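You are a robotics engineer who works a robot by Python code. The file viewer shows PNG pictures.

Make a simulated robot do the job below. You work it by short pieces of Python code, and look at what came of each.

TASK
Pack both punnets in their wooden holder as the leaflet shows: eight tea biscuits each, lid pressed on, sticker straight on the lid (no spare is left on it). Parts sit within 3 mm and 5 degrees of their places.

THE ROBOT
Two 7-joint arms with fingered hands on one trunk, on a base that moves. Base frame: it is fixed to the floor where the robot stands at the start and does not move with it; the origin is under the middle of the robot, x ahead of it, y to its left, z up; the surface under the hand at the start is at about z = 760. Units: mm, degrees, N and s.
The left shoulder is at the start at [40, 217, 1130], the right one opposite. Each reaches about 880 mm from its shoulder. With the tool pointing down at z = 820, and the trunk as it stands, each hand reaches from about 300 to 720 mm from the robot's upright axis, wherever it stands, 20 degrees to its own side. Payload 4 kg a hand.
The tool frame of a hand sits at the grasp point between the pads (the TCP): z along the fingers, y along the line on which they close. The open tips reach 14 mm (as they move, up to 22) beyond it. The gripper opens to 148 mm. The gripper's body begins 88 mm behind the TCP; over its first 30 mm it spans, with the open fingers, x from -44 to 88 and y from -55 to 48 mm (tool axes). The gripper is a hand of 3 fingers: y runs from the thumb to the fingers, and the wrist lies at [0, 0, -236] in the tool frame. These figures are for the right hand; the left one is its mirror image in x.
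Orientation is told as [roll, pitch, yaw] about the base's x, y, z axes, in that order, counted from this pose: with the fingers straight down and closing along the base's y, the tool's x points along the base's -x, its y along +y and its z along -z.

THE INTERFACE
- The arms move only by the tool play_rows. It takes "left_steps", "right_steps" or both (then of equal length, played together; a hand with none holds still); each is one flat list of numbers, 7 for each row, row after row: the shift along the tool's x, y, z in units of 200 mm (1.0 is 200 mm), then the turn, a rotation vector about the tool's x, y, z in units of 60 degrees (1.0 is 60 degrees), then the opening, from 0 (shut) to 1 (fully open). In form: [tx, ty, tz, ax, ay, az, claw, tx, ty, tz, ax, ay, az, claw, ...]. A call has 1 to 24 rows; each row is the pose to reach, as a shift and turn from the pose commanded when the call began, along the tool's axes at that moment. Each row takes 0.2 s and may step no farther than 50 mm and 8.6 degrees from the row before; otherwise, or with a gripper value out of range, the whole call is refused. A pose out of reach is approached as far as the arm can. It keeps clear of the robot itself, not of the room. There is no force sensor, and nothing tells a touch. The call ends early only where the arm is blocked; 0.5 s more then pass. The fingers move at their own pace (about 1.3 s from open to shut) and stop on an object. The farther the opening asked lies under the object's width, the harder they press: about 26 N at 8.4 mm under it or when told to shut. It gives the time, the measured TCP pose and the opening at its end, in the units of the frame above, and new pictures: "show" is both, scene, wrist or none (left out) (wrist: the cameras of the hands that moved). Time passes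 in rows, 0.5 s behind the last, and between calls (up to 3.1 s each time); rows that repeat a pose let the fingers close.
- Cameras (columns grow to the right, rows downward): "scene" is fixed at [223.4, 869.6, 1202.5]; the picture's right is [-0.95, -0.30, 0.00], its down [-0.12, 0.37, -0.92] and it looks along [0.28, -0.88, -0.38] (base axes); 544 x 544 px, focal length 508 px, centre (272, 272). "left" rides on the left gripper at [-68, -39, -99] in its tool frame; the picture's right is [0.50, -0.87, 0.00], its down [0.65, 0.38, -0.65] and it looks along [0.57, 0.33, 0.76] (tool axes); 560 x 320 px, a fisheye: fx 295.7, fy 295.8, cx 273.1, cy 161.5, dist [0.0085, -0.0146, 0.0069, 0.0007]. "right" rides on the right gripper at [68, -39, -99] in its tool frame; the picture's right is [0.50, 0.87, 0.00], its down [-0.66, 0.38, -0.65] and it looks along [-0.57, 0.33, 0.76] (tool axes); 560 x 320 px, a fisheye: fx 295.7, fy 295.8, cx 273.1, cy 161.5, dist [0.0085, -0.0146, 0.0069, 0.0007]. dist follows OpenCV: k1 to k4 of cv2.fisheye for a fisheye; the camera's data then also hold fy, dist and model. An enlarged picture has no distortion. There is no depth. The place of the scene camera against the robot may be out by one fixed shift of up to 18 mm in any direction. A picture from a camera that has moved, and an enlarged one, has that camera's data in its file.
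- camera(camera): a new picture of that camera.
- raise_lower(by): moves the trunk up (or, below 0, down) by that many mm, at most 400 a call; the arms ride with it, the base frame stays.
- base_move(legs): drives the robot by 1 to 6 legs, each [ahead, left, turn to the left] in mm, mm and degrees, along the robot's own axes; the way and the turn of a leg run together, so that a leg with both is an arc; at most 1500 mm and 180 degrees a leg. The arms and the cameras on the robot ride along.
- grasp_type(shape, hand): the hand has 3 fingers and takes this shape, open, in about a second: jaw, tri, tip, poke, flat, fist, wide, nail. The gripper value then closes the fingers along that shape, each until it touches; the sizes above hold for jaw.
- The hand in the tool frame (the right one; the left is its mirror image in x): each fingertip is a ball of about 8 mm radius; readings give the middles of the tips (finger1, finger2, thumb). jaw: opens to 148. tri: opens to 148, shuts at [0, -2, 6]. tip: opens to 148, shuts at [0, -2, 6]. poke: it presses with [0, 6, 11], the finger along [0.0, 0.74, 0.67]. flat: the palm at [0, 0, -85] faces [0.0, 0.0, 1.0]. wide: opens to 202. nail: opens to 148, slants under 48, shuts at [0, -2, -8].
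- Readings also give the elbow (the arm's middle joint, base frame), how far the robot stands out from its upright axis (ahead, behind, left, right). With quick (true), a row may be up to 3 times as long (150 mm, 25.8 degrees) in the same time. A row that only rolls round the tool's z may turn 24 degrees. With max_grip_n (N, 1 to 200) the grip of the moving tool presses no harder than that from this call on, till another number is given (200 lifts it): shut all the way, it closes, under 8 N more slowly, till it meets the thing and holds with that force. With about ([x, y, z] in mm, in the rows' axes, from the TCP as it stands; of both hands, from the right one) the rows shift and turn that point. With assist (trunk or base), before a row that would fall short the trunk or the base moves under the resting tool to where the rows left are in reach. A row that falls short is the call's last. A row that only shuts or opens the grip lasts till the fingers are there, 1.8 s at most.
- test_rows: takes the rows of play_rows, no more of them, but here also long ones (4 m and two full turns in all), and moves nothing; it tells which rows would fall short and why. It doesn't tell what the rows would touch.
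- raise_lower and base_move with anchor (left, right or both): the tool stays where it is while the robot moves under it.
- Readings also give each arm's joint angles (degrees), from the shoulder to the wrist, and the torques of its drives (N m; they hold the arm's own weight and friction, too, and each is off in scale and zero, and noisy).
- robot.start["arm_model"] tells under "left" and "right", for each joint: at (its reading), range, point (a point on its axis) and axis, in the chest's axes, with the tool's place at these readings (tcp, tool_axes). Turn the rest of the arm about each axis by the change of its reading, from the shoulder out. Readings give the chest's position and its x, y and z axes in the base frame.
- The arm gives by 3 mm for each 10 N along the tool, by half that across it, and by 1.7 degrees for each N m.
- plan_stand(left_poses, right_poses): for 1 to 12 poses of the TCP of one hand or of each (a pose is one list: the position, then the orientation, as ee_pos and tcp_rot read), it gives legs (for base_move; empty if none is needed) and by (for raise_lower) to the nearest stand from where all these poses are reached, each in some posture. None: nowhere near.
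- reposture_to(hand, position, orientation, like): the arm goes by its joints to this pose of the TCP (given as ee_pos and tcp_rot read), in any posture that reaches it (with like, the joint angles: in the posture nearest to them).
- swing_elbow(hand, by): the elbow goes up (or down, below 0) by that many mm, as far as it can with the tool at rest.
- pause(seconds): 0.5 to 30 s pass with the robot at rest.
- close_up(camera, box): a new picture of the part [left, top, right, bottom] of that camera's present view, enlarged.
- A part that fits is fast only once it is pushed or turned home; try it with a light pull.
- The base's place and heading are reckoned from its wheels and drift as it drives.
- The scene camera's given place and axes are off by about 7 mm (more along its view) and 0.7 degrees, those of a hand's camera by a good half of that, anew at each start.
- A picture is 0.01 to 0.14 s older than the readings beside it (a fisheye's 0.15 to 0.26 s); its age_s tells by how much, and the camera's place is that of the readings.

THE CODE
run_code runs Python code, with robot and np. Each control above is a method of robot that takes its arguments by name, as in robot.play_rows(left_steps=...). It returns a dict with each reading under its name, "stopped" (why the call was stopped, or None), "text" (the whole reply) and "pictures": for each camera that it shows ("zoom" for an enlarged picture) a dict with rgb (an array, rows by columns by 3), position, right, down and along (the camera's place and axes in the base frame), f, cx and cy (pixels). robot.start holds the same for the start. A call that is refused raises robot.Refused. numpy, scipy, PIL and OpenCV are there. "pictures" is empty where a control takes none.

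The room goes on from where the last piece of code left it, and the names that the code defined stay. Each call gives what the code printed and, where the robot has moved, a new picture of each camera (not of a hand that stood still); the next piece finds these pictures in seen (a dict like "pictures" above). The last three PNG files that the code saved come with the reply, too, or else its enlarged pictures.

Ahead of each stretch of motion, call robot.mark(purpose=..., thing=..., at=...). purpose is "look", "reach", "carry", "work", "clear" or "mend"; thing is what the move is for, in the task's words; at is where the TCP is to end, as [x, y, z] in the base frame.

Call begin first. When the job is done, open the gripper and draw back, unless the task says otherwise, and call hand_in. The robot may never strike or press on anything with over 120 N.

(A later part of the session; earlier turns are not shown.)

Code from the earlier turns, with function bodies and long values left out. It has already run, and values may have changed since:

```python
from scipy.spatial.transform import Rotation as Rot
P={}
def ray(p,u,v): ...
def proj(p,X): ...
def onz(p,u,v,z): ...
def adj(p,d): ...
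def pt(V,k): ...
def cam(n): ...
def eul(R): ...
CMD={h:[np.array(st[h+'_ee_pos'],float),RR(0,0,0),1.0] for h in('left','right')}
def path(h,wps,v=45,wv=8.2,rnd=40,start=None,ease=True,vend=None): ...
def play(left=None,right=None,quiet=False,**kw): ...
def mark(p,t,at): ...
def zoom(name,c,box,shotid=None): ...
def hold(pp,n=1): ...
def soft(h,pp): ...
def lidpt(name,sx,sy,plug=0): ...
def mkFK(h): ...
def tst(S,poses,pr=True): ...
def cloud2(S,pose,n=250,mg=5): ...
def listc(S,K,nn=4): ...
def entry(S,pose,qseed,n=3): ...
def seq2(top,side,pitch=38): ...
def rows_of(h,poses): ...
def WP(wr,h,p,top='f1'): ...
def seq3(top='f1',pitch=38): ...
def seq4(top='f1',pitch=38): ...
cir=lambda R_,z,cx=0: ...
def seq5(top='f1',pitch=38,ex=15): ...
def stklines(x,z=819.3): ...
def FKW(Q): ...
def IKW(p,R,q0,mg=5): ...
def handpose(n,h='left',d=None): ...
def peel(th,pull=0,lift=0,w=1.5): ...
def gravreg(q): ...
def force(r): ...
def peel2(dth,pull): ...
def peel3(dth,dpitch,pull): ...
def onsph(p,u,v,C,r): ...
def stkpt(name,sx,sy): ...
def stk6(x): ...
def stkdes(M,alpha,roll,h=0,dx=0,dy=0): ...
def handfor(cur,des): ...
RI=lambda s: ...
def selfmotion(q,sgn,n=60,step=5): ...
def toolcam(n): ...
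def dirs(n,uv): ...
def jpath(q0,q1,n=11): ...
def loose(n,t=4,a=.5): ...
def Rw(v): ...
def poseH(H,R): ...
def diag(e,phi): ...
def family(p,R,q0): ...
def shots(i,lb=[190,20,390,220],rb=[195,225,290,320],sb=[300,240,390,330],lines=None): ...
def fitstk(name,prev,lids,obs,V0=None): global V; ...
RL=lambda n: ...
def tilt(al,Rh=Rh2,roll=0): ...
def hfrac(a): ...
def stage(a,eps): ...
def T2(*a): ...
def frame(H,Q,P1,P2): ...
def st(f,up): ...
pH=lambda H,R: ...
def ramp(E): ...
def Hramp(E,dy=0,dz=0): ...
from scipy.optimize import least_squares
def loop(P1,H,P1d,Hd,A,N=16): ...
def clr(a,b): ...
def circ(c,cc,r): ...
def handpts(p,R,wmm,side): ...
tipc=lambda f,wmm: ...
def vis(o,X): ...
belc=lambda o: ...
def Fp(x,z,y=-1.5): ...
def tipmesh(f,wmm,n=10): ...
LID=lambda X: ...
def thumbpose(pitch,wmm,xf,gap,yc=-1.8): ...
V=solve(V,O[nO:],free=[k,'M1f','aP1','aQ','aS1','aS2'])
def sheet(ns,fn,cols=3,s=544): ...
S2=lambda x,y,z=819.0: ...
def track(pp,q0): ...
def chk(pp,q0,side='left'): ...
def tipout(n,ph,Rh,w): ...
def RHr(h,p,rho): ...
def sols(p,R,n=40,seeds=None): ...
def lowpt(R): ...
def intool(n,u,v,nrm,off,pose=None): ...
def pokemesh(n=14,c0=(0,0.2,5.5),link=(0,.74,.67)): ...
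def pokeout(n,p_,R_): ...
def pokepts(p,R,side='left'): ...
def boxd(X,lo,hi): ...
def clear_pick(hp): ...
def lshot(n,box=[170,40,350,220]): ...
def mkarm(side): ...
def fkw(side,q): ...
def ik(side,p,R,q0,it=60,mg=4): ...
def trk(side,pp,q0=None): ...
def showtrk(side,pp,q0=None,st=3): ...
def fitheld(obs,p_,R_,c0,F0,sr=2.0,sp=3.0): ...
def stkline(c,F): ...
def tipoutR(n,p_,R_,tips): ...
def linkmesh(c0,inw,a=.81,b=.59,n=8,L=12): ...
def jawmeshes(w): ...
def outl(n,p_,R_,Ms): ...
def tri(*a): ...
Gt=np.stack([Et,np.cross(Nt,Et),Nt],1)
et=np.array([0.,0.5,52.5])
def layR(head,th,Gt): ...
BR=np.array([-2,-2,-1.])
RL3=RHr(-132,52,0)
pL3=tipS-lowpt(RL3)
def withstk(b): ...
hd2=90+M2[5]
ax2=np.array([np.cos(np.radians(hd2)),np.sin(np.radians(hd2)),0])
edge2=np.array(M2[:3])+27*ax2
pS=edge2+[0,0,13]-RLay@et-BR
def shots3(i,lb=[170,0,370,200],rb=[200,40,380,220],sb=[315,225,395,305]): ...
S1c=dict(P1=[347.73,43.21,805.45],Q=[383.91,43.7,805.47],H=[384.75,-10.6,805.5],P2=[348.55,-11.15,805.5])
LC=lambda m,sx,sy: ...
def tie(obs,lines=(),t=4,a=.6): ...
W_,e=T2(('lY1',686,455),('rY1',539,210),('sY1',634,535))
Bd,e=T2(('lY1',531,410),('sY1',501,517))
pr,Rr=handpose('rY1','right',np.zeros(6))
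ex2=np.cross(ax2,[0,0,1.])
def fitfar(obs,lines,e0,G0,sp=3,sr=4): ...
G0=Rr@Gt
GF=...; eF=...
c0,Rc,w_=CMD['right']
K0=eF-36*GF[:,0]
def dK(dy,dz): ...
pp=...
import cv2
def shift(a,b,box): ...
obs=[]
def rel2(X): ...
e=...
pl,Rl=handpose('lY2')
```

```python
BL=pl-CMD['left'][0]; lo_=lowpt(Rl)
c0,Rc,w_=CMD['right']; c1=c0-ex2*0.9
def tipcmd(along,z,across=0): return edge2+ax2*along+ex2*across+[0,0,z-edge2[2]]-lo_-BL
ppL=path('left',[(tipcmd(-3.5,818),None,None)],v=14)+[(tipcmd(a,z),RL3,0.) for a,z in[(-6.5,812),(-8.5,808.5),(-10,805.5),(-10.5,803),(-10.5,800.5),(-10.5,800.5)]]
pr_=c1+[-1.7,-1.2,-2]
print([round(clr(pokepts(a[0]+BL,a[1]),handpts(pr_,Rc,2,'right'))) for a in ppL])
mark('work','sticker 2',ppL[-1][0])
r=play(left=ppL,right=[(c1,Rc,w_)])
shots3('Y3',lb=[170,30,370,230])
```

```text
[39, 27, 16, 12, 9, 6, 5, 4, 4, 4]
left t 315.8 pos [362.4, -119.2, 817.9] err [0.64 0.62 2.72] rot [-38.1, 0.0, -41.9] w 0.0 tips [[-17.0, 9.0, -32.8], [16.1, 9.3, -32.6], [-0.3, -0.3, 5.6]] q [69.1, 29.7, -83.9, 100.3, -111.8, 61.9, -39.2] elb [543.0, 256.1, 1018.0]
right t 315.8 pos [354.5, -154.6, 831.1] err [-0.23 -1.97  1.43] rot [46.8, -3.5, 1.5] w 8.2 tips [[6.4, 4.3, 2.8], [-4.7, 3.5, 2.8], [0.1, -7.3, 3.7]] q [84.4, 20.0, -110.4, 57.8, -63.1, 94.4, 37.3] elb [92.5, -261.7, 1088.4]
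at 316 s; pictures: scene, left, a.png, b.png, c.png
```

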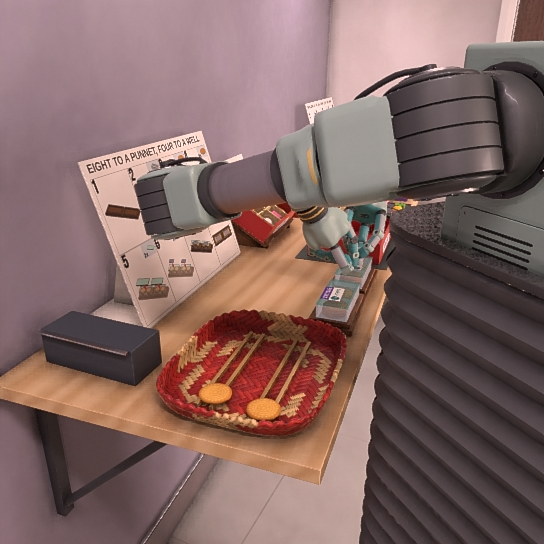

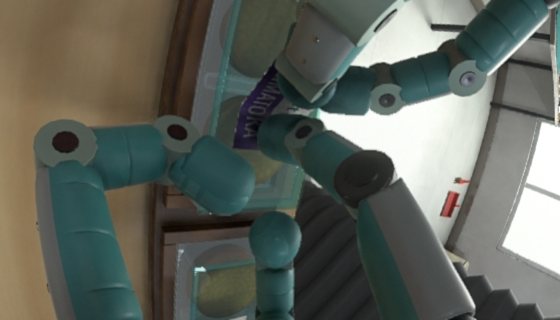

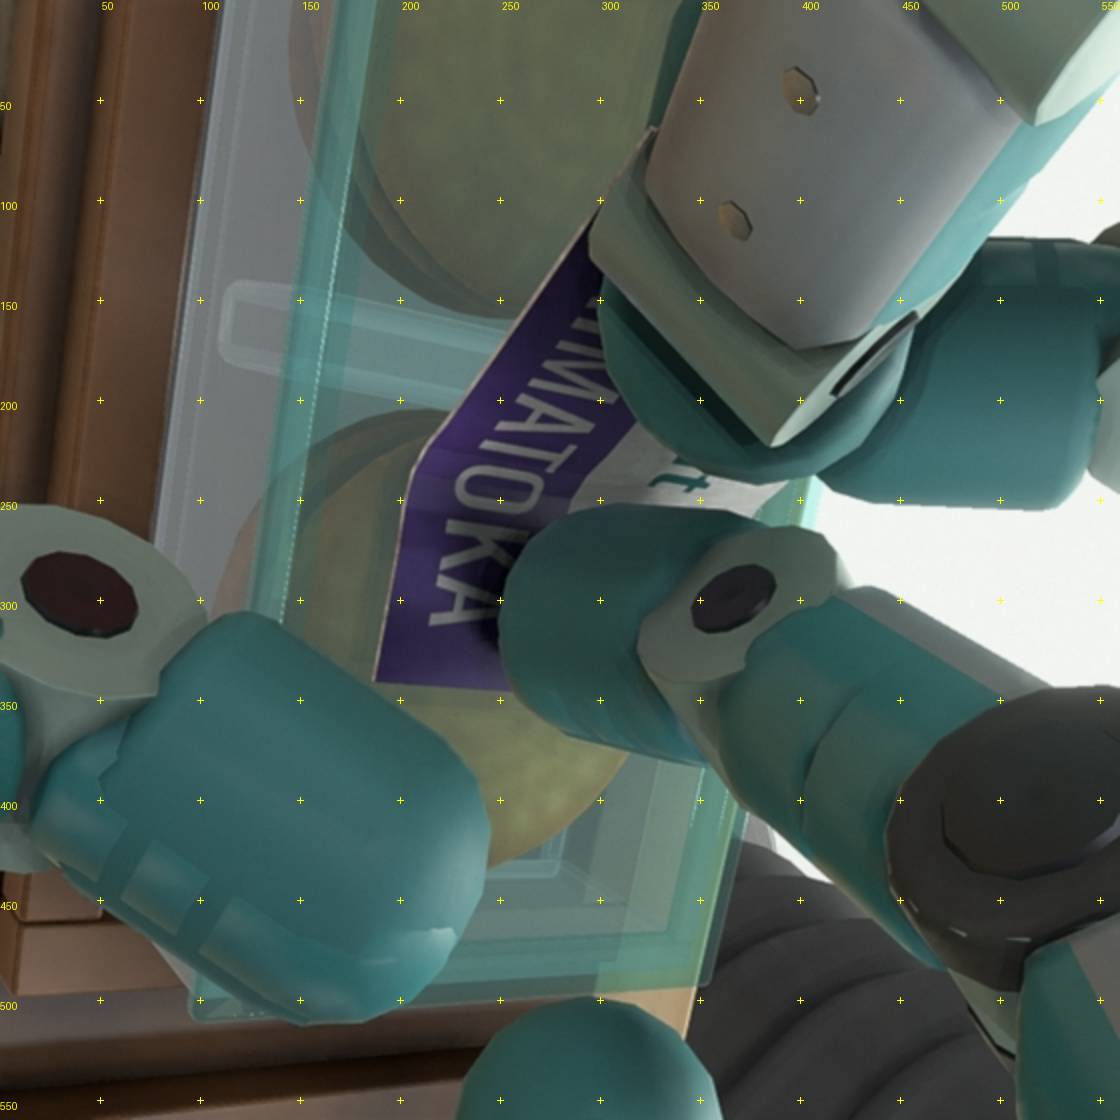

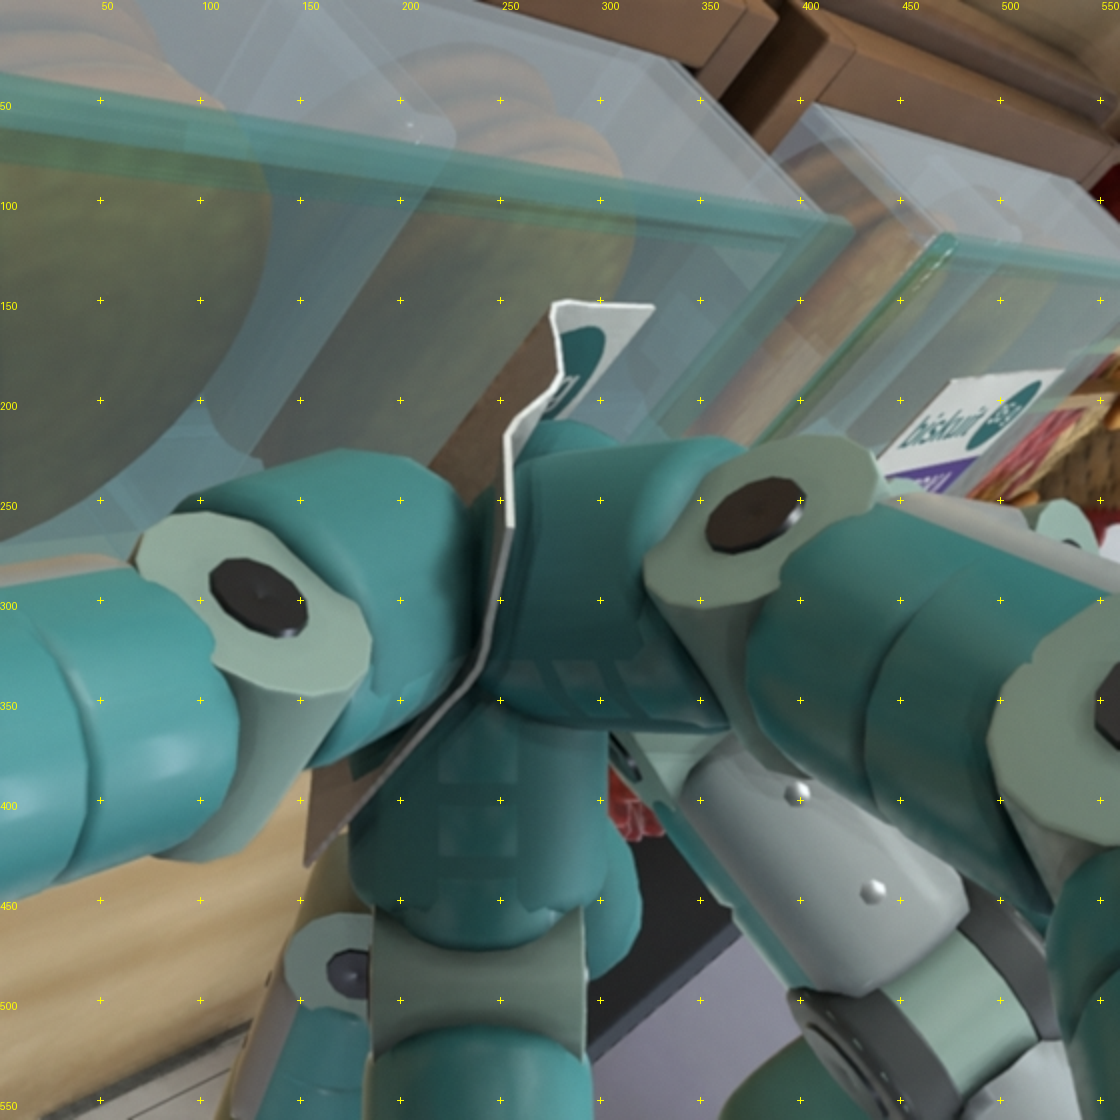

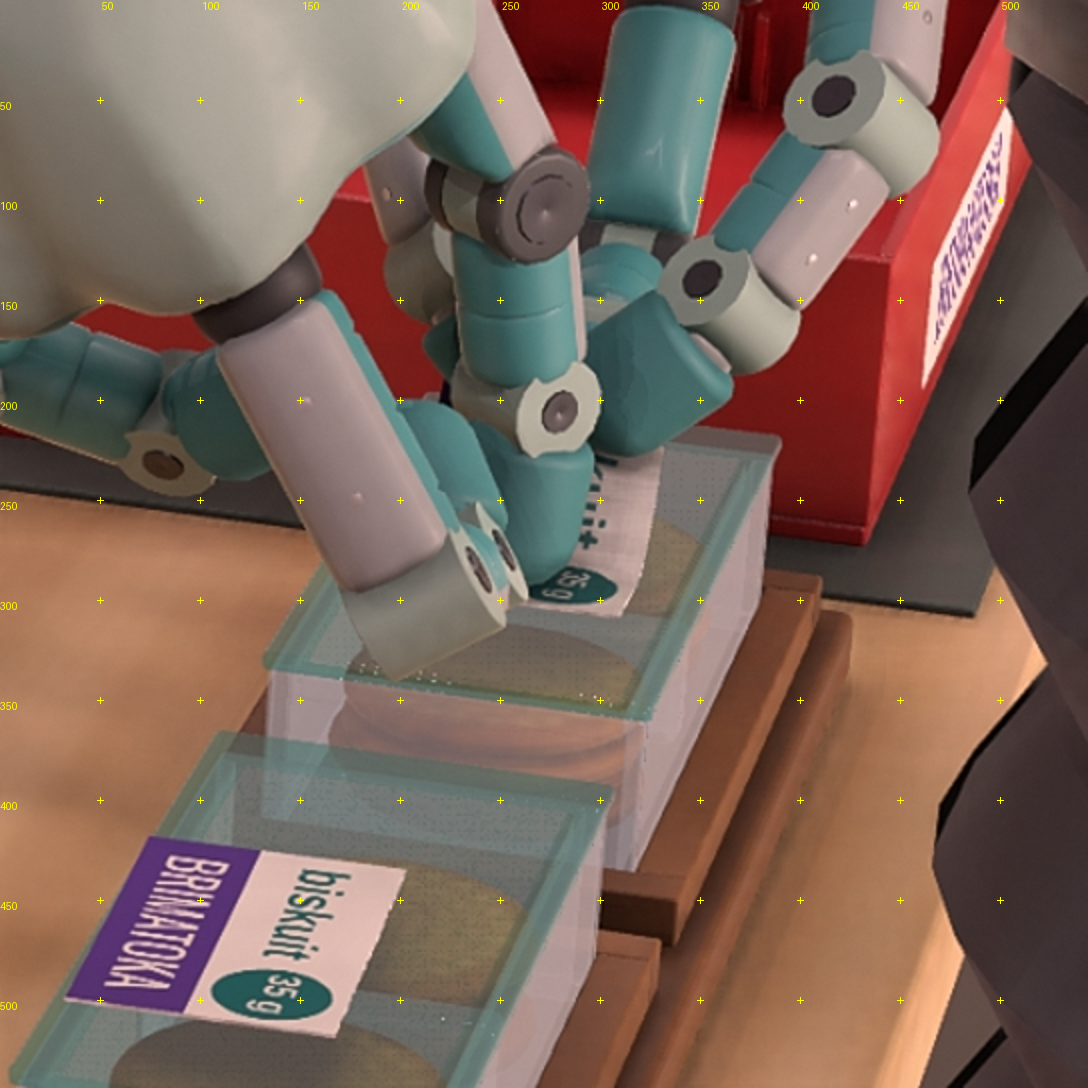

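```python
print('scene white',rel2(onz(cam('sY3'),621/2,615/2,805.4)))
tie([('lY3',LC('M2',1,1),199,1022,1.5),('lY3',LC('M2',-1,1),711,986,1.5)],[('lY3',LC('M2',-1,1),LC('M2',-1,-1),748,812),('lY3',LC('M2',-1,1),LC('M2',-1,-1),822,480)],t=2.5,a=.3)
print('left purple',rel2(onz(cam('lY3'),374/2,681/2,805.4)),rel2(onz(cam('lY3'),411/2,480/2,805.4)),rel2(onz(cam('lY3'),510/2,691/2,805.4)))
for uv in [(890,262),(865,543)]: print(ray(cam('sY3'),uv[0]/2,uv[1]/2))
b=onz(cam('sY3'),865/2,543/2,762); o,d=ray(cam('sY3'),890/2,262/2); print('crate corner',b,o+d*(b[1]-o[1])/d[1])
```

```text
scene white [-18.45  -0.9    0.65]
n_tl315.8 [ 1.84  2.    2.57 -0.04 -0.    0.16] [ 0.3 -0.  -0.8  0.   0.1 -0.4]
left purple [17.61  0.25  0.65] [ 17.29 -17.06   0.65] [3.88 0.3  0.65]
(array([ 211.39,  851.96, 1198.18]), array([ 0.09, -0.94, -0.32]))
(array([ 211.39,  851.96, 1198.18]), array([ 0.09, -0.93, -0.36]))
crate corner [ 315.01 -267.05  762.  ] [ 315.36 -267.05  812.81]
at 316 s; pictures: none, as the robot has not moved
```

```python
c0,Rc,w_=CMD['right']; yv=Rc[:,1]
def rrow(w,back,up=0): return (c0+yv*(w-2.5)*0.45-ax2*back+[0,0,up],Rc,w/148)
ppR=[rrow(2.5,0),rrow(10,0.5),rrow(16,2),rrow(17,5),rrow(17,9),rrow(17,14),rrow(17,20,1),rrow(17,26,3),rrow(17,26,3)]
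cl=CMD['left'][0]+[0,0,-2]
mark('clear','sticker 2',ppR[-1][0])
r=play(left=[(cl,RL3,0.)],right=ppR)
shots3('Y4',lb=[170,0,370,200])
```

```text
left t 318.4 pos [360.9, -122.1, 818.6] err [-0.86 -2.28  5.42] rot [-38.4, 0.0, -42.0] w 0.0 tips [[-17.0, 9.0, -32.8], [16.1, 9.3, -32.6], [-0.3, -0.3, 5.6]] q [68.9, 29.6, -83.8, 100.1, -111.8, 61.5, -39.4] elb [542.6, 256.5, 1015.4]
right t 318.4 pos [352.5, -177.0, 837.8] err [-1.25 -2.84  0.38] rot [46.8, -3.4, 1.4] w 15.1 tips [[9.0, 4.9, 2.5], [-8.1, 5.6, 2.5], [0.2, -9.7, 2.8]] q [85.0, 19.3, -111.3, 52.3, -63.9, 99.8, 32.1] elb [96.0, -259.6, 1094.2]
at 319 s; pictures: scene, right, a.png, b.png, c.png
```

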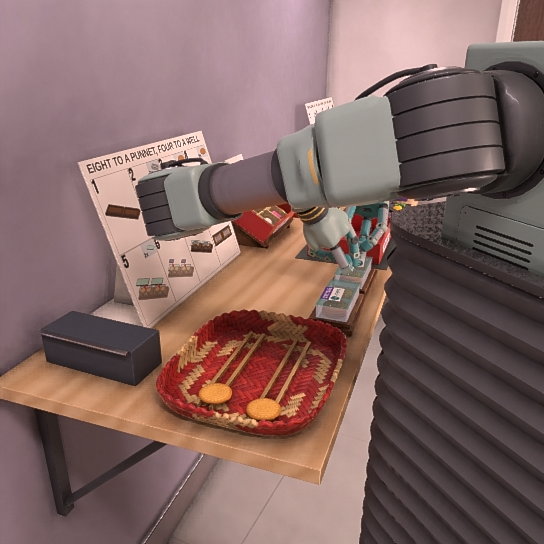

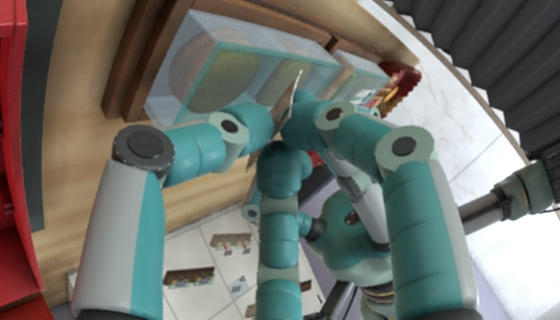

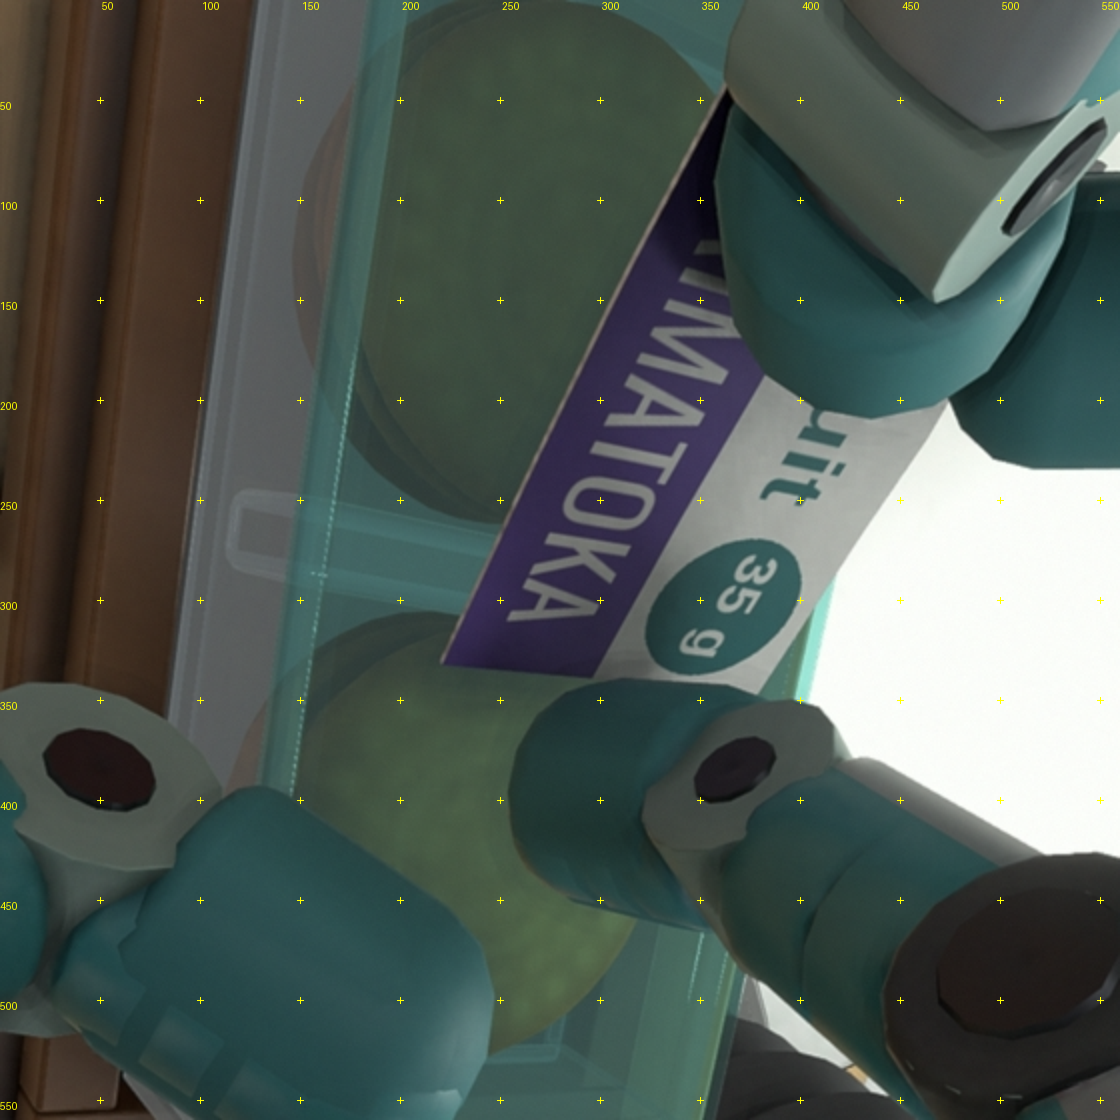

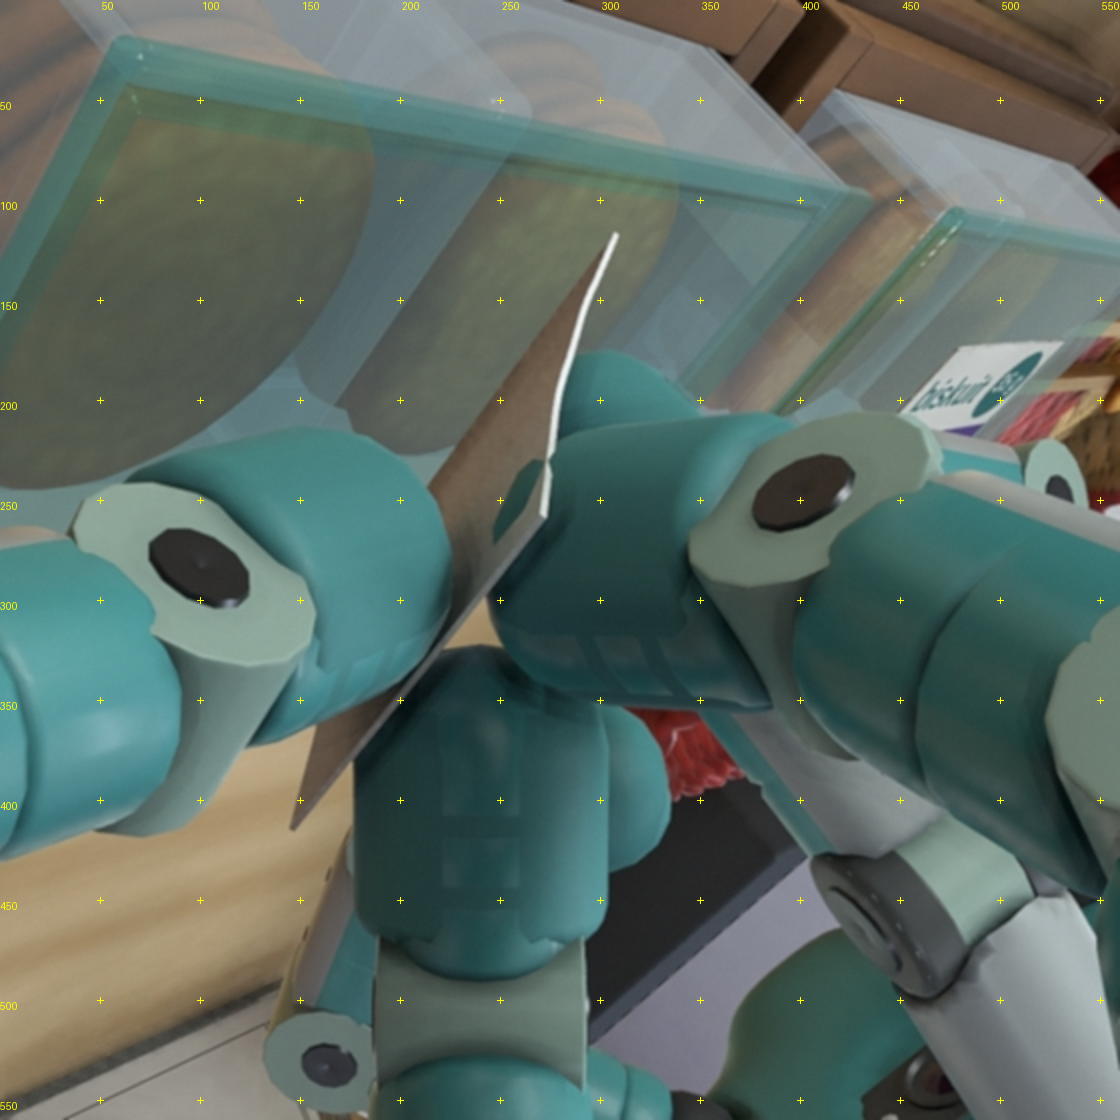

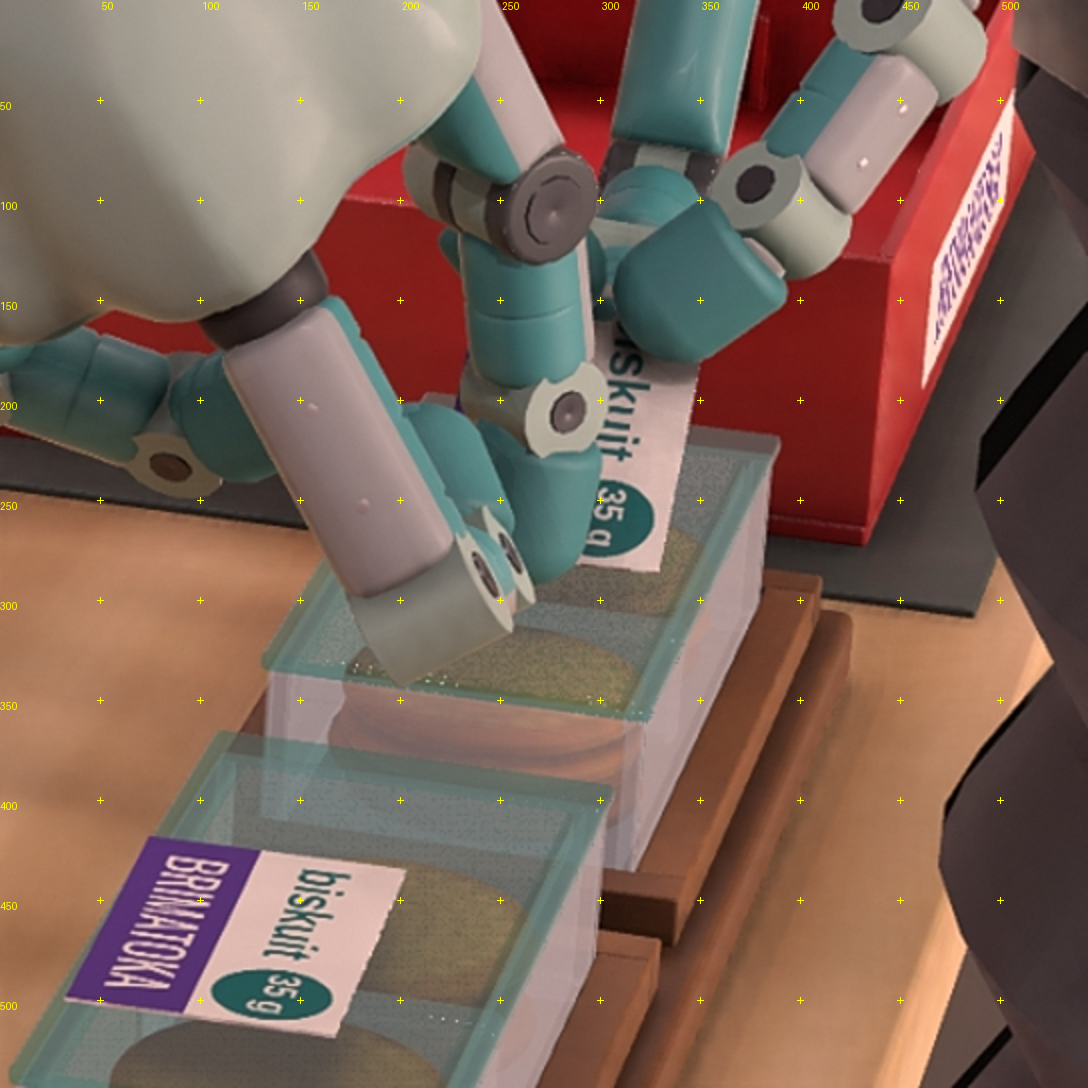

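```python
c0,Rc,w_=CMD['right']; pH=pS+ax2*6+[0,0,-4.5]
ppR=[(c0,Rc,9/148),(c0+[0,0,1],Rc,2.5/148),(c0+[0,0,3],Rc,2.5/148)]; ppR+=soft('right',path('right',[(c0+[0,4,10],Rc,2.5),(pH,Rc,2.5)],v=8,start=list(ppR[-1])))
ppL=soft('left',path('left',[(CMD['left'][0]+[0,2,14],None,None),(pL3,RL3,None)],v=14))
n=max(len(ppL),len(ppR)); A_=ppL+[ppL[-1]]*(n-len(ppL)); B_=ppR+[ppR[-1]]*(n-len(ppR))
print([round(clr(pokepts(a[0]+BL,a[1]),withstk((b[0]+[-1.7,-1.2,-2],b[1],b[2])))) for a,b in zip(A_,B_)])
mark('mend','sticker 2',pH)
r=play(left=ppL,right=ppR,max_grip_n=10)
shots3('Y5')
```

```text
[10, 15, 22, 34, 41, 45, 43, 38, 34, 31, 30, 30]
left t 321.5 pos [366.0, -82.2, 851.3] err [ 1.05 -0.29  0.3 ] rot [-37.9, 0.1, -41.9] w 0.0 tips [[-17.0, 9.0, -32.8], [16.1, 9.3, -32.6], [-0.3, -0.3, 5.6]] q [71.4, 35.8, -82.8, 109.4, -111.8, 64.3, -36.0] elb [556.0, 289.5, 1038.7]
right t 321.5 pos [354.5, -145.8, 849.8] err [-0.52 -1.67  0.03] rot [46.8, -3.3, 1.5] w 8.7 tips [[5.6, 3.9, 2.7], [-6.7, 2.4, 3.3], [-0.3, -7.9, 3.3]] q [86.4, 21.4, -109.5, 62.4, -62.9, 93.0, 41.2] elb [84.7, -265.3, 1101.7]
at 321 s; pictures: scene, right, left, a.png, b.png, c.png
```

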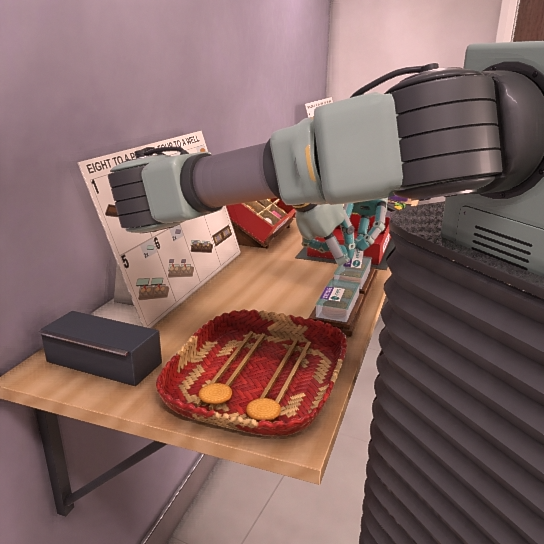

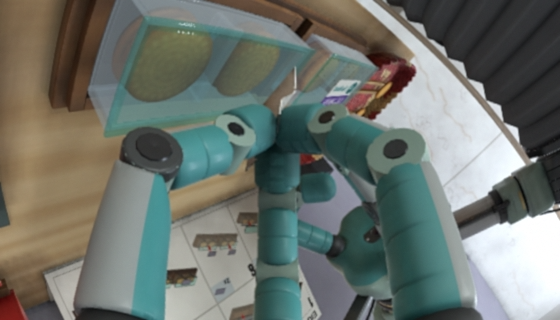

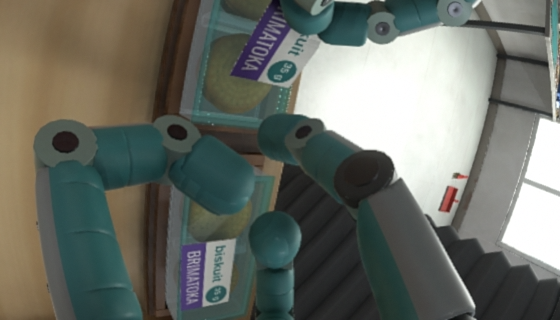

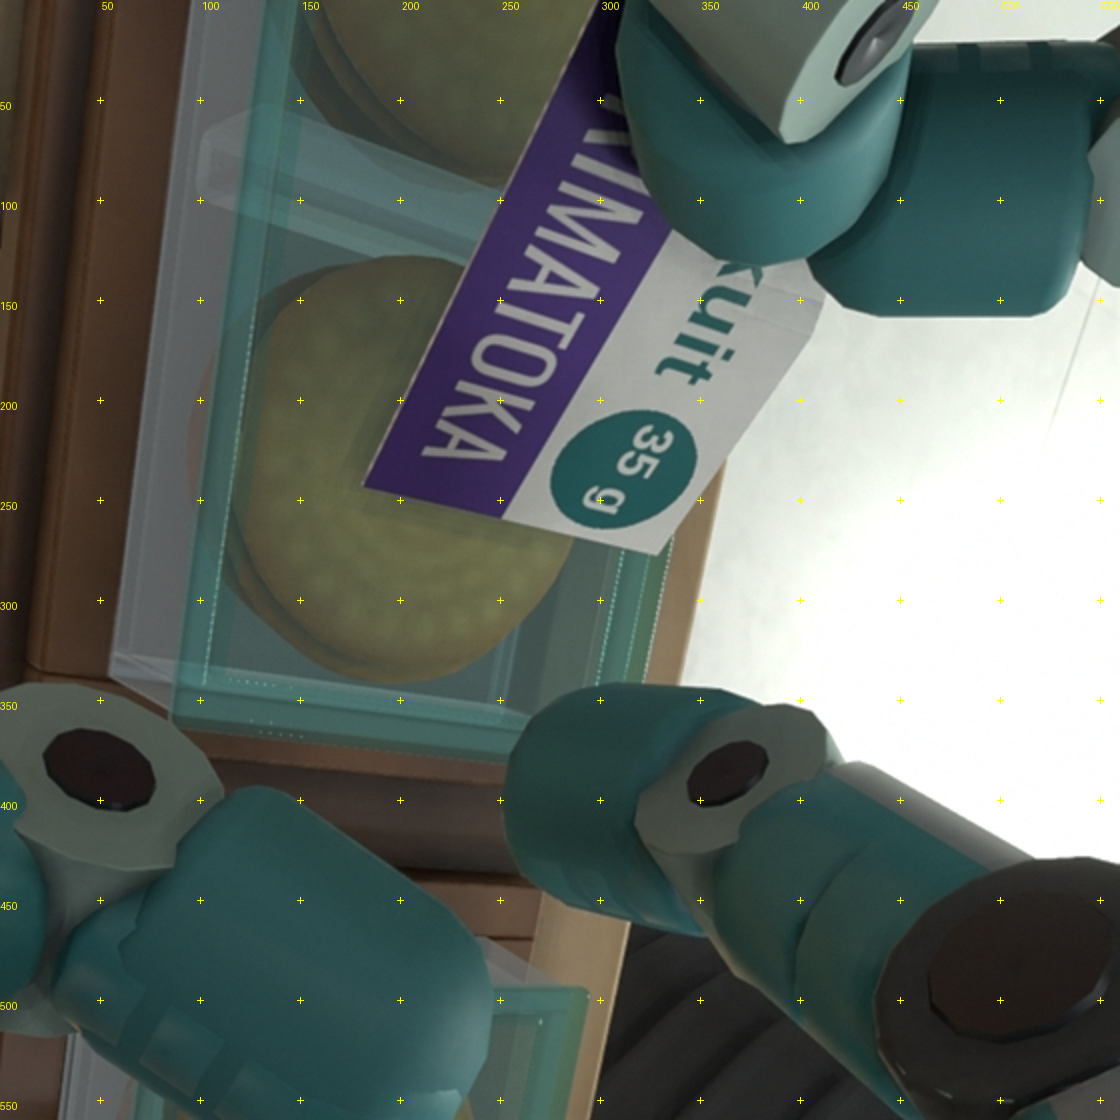

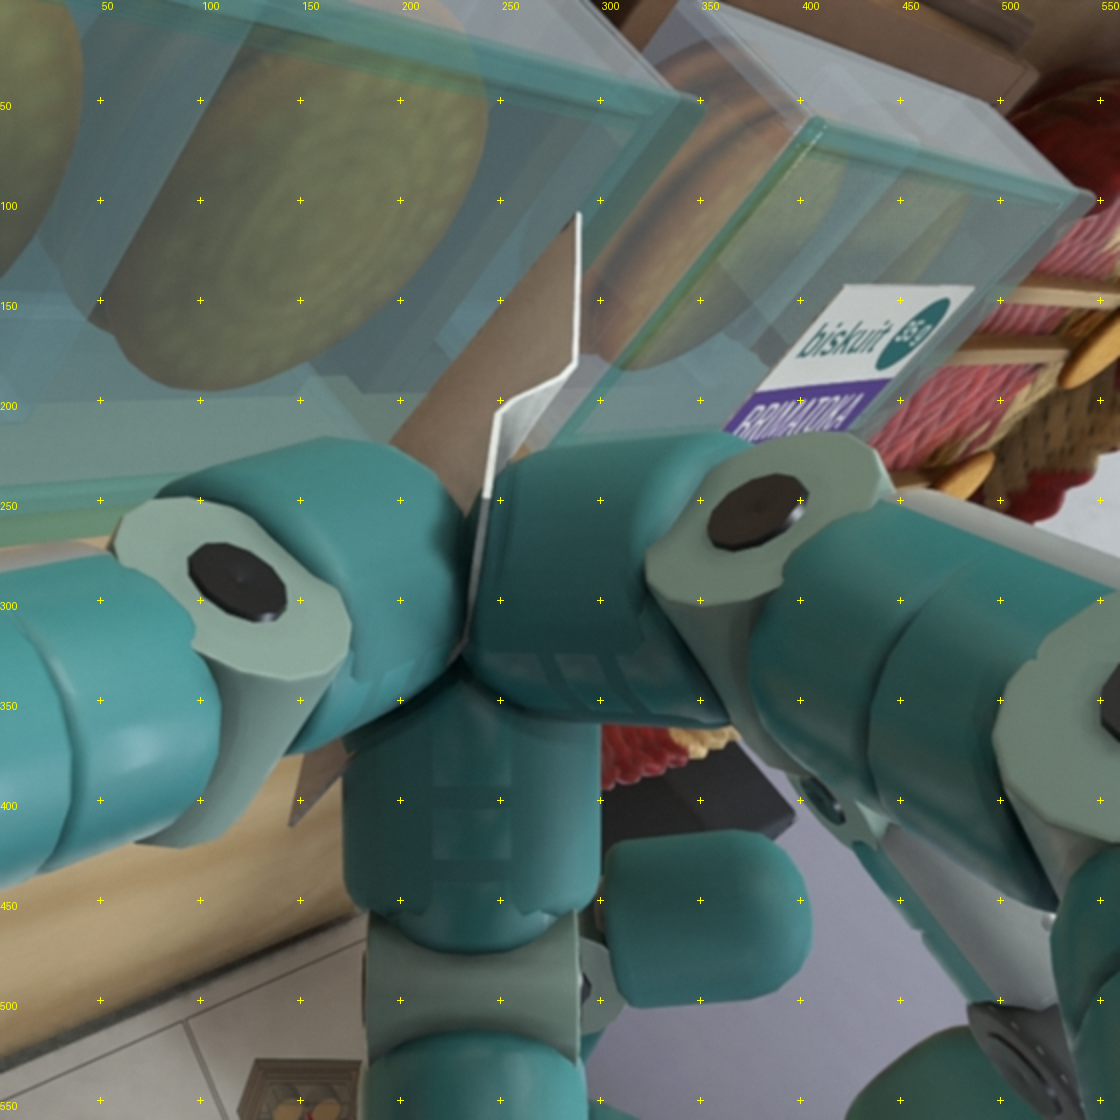

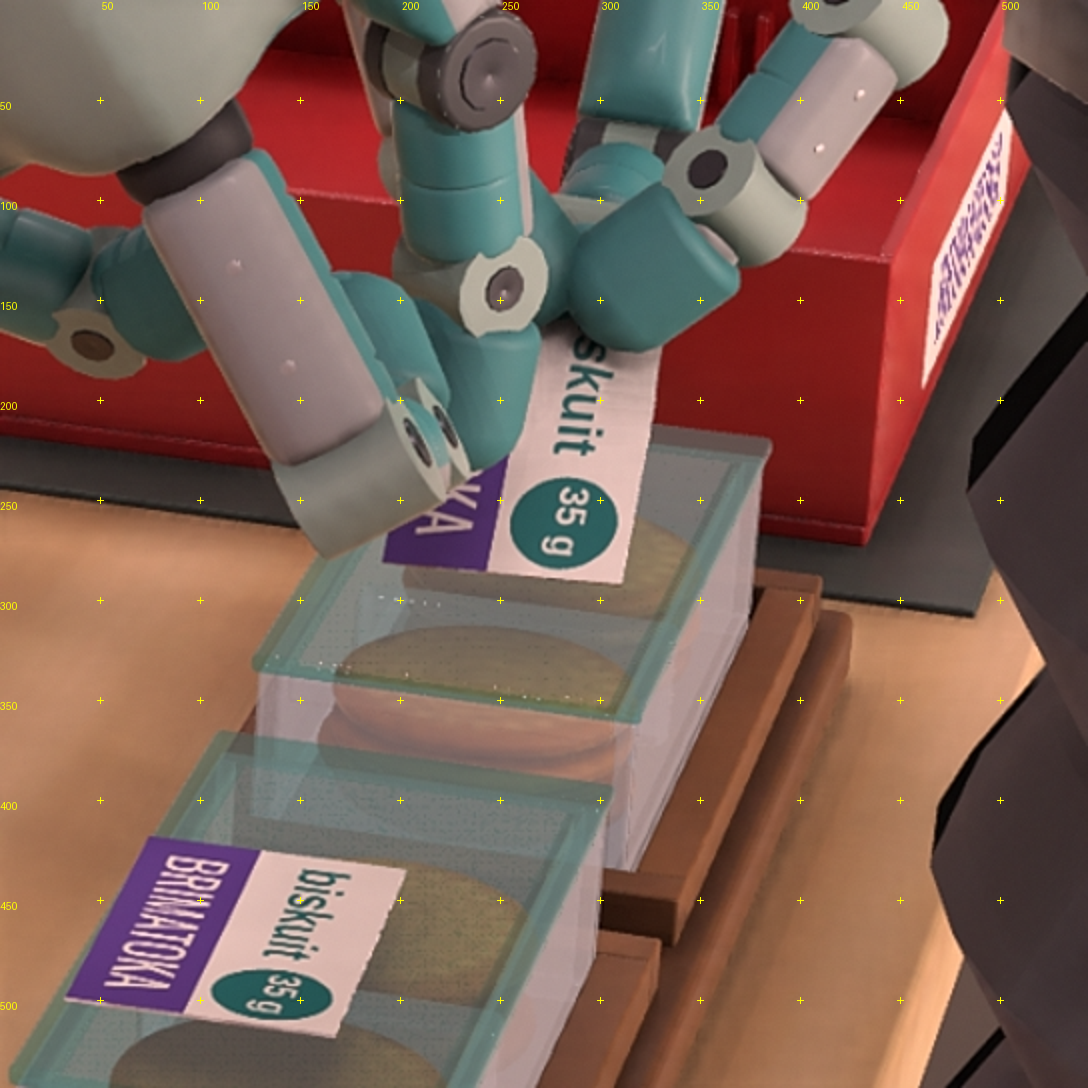

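```python
zoom('lY5b','left',[150,200,270,320]); obs=[]
for k,(u,v) in dict(H=(383,364),P2=(830,293),P1=(748,841),Q=(326,972)).items():
    d=shift('lY1b','lY5b',[u-50,v-50,u+50,v+50]); obs.append(('lY5b',S1c[k],u+d[0],v+d[1]))
d=shift('lY2','lY5',[540,950,620,1030]); obs.append(('lY5',LC('M1f',-1,-1),586+d[0],986+d[1],1.2))
LO=[]
for (sx,sy),(u,v) in {(1,1):(265,654),(-1,1):(648,707),(-1,-1):(779,438)}.items():
    d=shift('sY1','sY5',[u-24,v-24,u+24,v+24] if sy>0 else [u-40,v-14,u+14,v+30]); q=proj(cam('sY1'),LC('M2',sx,sy))[0]*2; print((sx,sy),d,q); LO.append(('sY5',sx,sy,*(q+d)))
d=shift('lY2','lY5',[165,670,240,730]); print(d); 
def fitlid(prev,LO,lines=()):
    x0=np.array(V[prev],float)
    def f(x):
        V['tmp']=x0+[x[0],x[1],0,0,0,x[2]]; r=[]
        for n,sx,sy,u,v in LO: r+=list(proj(cam(n),LC('tmp',sx,sy))[0]-[u/2,v/2])
        for n,a,b,u,v in lines:
            q=proj(cam(n),np.array([LC('tmp',*a),LC('tmp',*b)])); dd=q[1]-q[0]; dd/=np.linalg.norm(dd); e=np.array([u/2,v/2])-q[0]; r.append(dd[0]*e[1]-dd[1]*e[0])
        return np.r_[r,x/3]
    s=least_squares(f,np.zeros(3)); print(s.x.round(2),s.fun[:-3].round(1)); V.pop('tmp'); return x0+[s.x[0],s.x[1],0,0,0,s.x[2]]
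V['M2b']=fitlid('M2',LO); print(V['M2b'])
tie(obs+[('lY5',LC('M2b',1,1),187+d[0],712+d[1],1.5)],[('lY5',LC('M2b',-1,1),LC('M2b',-1,-1),673,540),('lY5',LC('M2b',-1,1),LC('M2b',-1,-1),643,682),('lY5',LC('M2b',1,1),LC('M2b',-1,1),503,763)])
def setlid(m):
    global hd2,ax2,ex2,edge2
    M=V[m]; hd2=90+M[5]; ax2=np.array([np.cos(np.radians(hd2)),np.sin(np.radians(hd2)),0]); ex2=np.cross(ax2,[0,0,1.]); edge2=np.array(M[:3])+27*ax2; print(hd2,edge2)
setlid('M2b')
tie([('rY5',LC('M2b',-1,1),706,110,2),('rY5',LC('M1f',-1,-1),820,124,2),('rY5',LC('M1f',-1,1),1098,200,2),('rY5',S1c['P2'],845,285),('rY5',S1c['P1'],974,288)],[('rY5',LC('M2b',1,1),LC('M2b',1,-1),20,546)])
pr,Rr=handpose('rY5','right',np.zeros(6))
eF,GF=fitfar([('lY5',0,17.95,362,486),('lY5',0,-17.95,658,555),('rY5',0,-17.95,579,213),('sY5',0,-17.95,623,583),('sY5',0,17.95,382,562),('lY5',0,2.15,501,518),('sY5',0,2.15,487,571)],
  [('lY5',17.95,470,260),('lY5',2.15,630,300),('lY5',-17.95,810,338),('sY5',-17.95,655,400),('rY5',-17.95,576,364)],pr+Rr@et,Rr@Gt)
```

```text
(1, 1) [-9.51  2.51] [265.21 654.42]
(-1, 1) [-9.04  2.74] [648.26 707.95]
(-1, -1) [-8.56  1.48] [778.81 438.71]
[20.66 17.36]
[1.15 1.34 0.03] [ 0.1 -0.1 -0.  -0.2 -0.   0.2]
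[ 354.6  -139.14  804.75   -0.     -0.     -1.26]
n_tl321.5 [-0.63  2.08  1.8  -0.26  0.59  0.19] [ 0.3 -0.8 -0.1 -2.   0.1 -0.4 -0.1  1.   0.7  3.1 -8.2 -0.2 -0.  -0.5 -0.9]
88.73909381227398 [ 355.19 -112.15  804.75]
n_tr321.5 [ 0.02 -2.13  0.82  0.   -0.27  0.39] [-0.3 -0.4  2.   1.  -0.9 -0.3 -1.2  0.3  1.  -0.2 -0.2]
res [ 0.7 -0.6  0.   1.1 -1.   0.1 -0.8 -0.8  0.3  0.8  0.5  0.4 -0.1  0.1 -0.8  0.  -1.2  1.6 -1.3]
edge [ 353.06 -107.75  812.3 ] off (across,along,up) [-2.23  4.35  7.55] axis heading 91.5 slope 40.3 edge heading -2.2 edge tilt -4.4
at 321 s; pictures: 726_zoom.png
```

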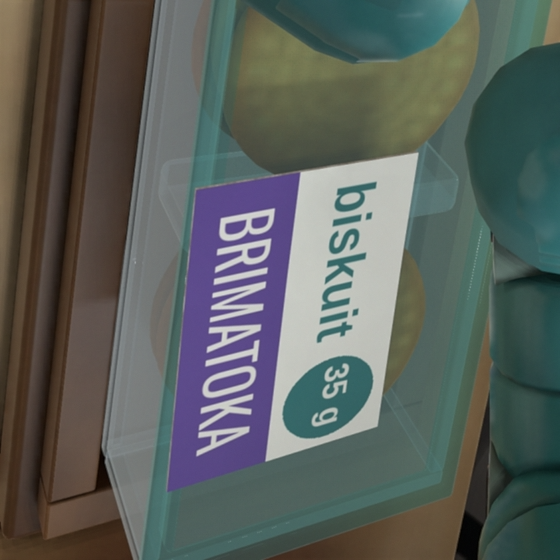

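```python
def layplan(eF,GF,th=42,hK=12.9,aK=-31.8):
    c0,Rc,w_=CMD['right']; Gw=layR(hd2,th,np.eye(3)); dR=Gw@GF.T; R1=dR@Rc
    ptrue=c0+BR; Kt=eF-36*GF[:,0]; Kofs=dR@(Kt-ptrue)
    def at(al,h): return edge2+ax2*al+[0,0,h]-Kofs-BR
    t=np.radians(th); out=[(at(3.5-36*np.cos(t),36*np.sin(t)+3.5),R1,w_),(at(3.5-36*np.cos(t),36*np.sin(t)+0.7),R1,w_)]
    for s in (.25,.5,.75,1.):
        h=36*np.sin(t)+.7+(hK-36*np.sin(t)-.7)*s
        aa=np.linspace(0,.4,200); hh=18*(np.sin(t-2*aa)+np.sin(t-3*aa))+.7; a=np.interp(-h,-hh,aa); d=18*(np.cos(t-2*a)+np.cos(t-3*a))
        if s==1: print('edge at end',aK+d)
        out.append((at(aK if s==1 else 3.5-1.5*s-d,h),R1,w_))
    print('turn',np.degrees(Rot.from_matrix(dR).magnitude()).round(1)); return out
BR=pr-CMD['right'][0]; print(BR)
pp=layplan(eF,GF); pp=hold(pp,1)
for a in pp: print(a[0].round(1))
mark('carry','sticker 2',pp[-1][0])
r=play(right=pp)
shots3('Y6')
```

```text
[-0.67 -0.5  -2.06]
edge at end 1.9556215705970992
turn 4.8
[ 355.2 -144.   846.8]
[ 355.2 -144.   844. ]
[ 355.1 -146.8  841. ]
[ 355. -149.  838.]
[ 355.  -150.9  835.1]
[ 355.  -152.5  832.1]
[ 355.  -152.5  832.1]
right t 323.0 pos [352.4, -154.2, 831.7] err [-2.57 -1.67 -0.4 ] rot [45.1, -7.4, 2.7] w 8.7 tips [[5.6, 3.9, 2.7], [-6.7, 2.4, 3.3], [-0.3, -7.9, 3.3]] q [84.7, 22.4, -108.8, 62.5, -63.8, 89.8, 38.1] elb [79.7, -268.5, 1092.7]
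at 323 s; pictures: scene, right, a.png, b.png, c.png
```

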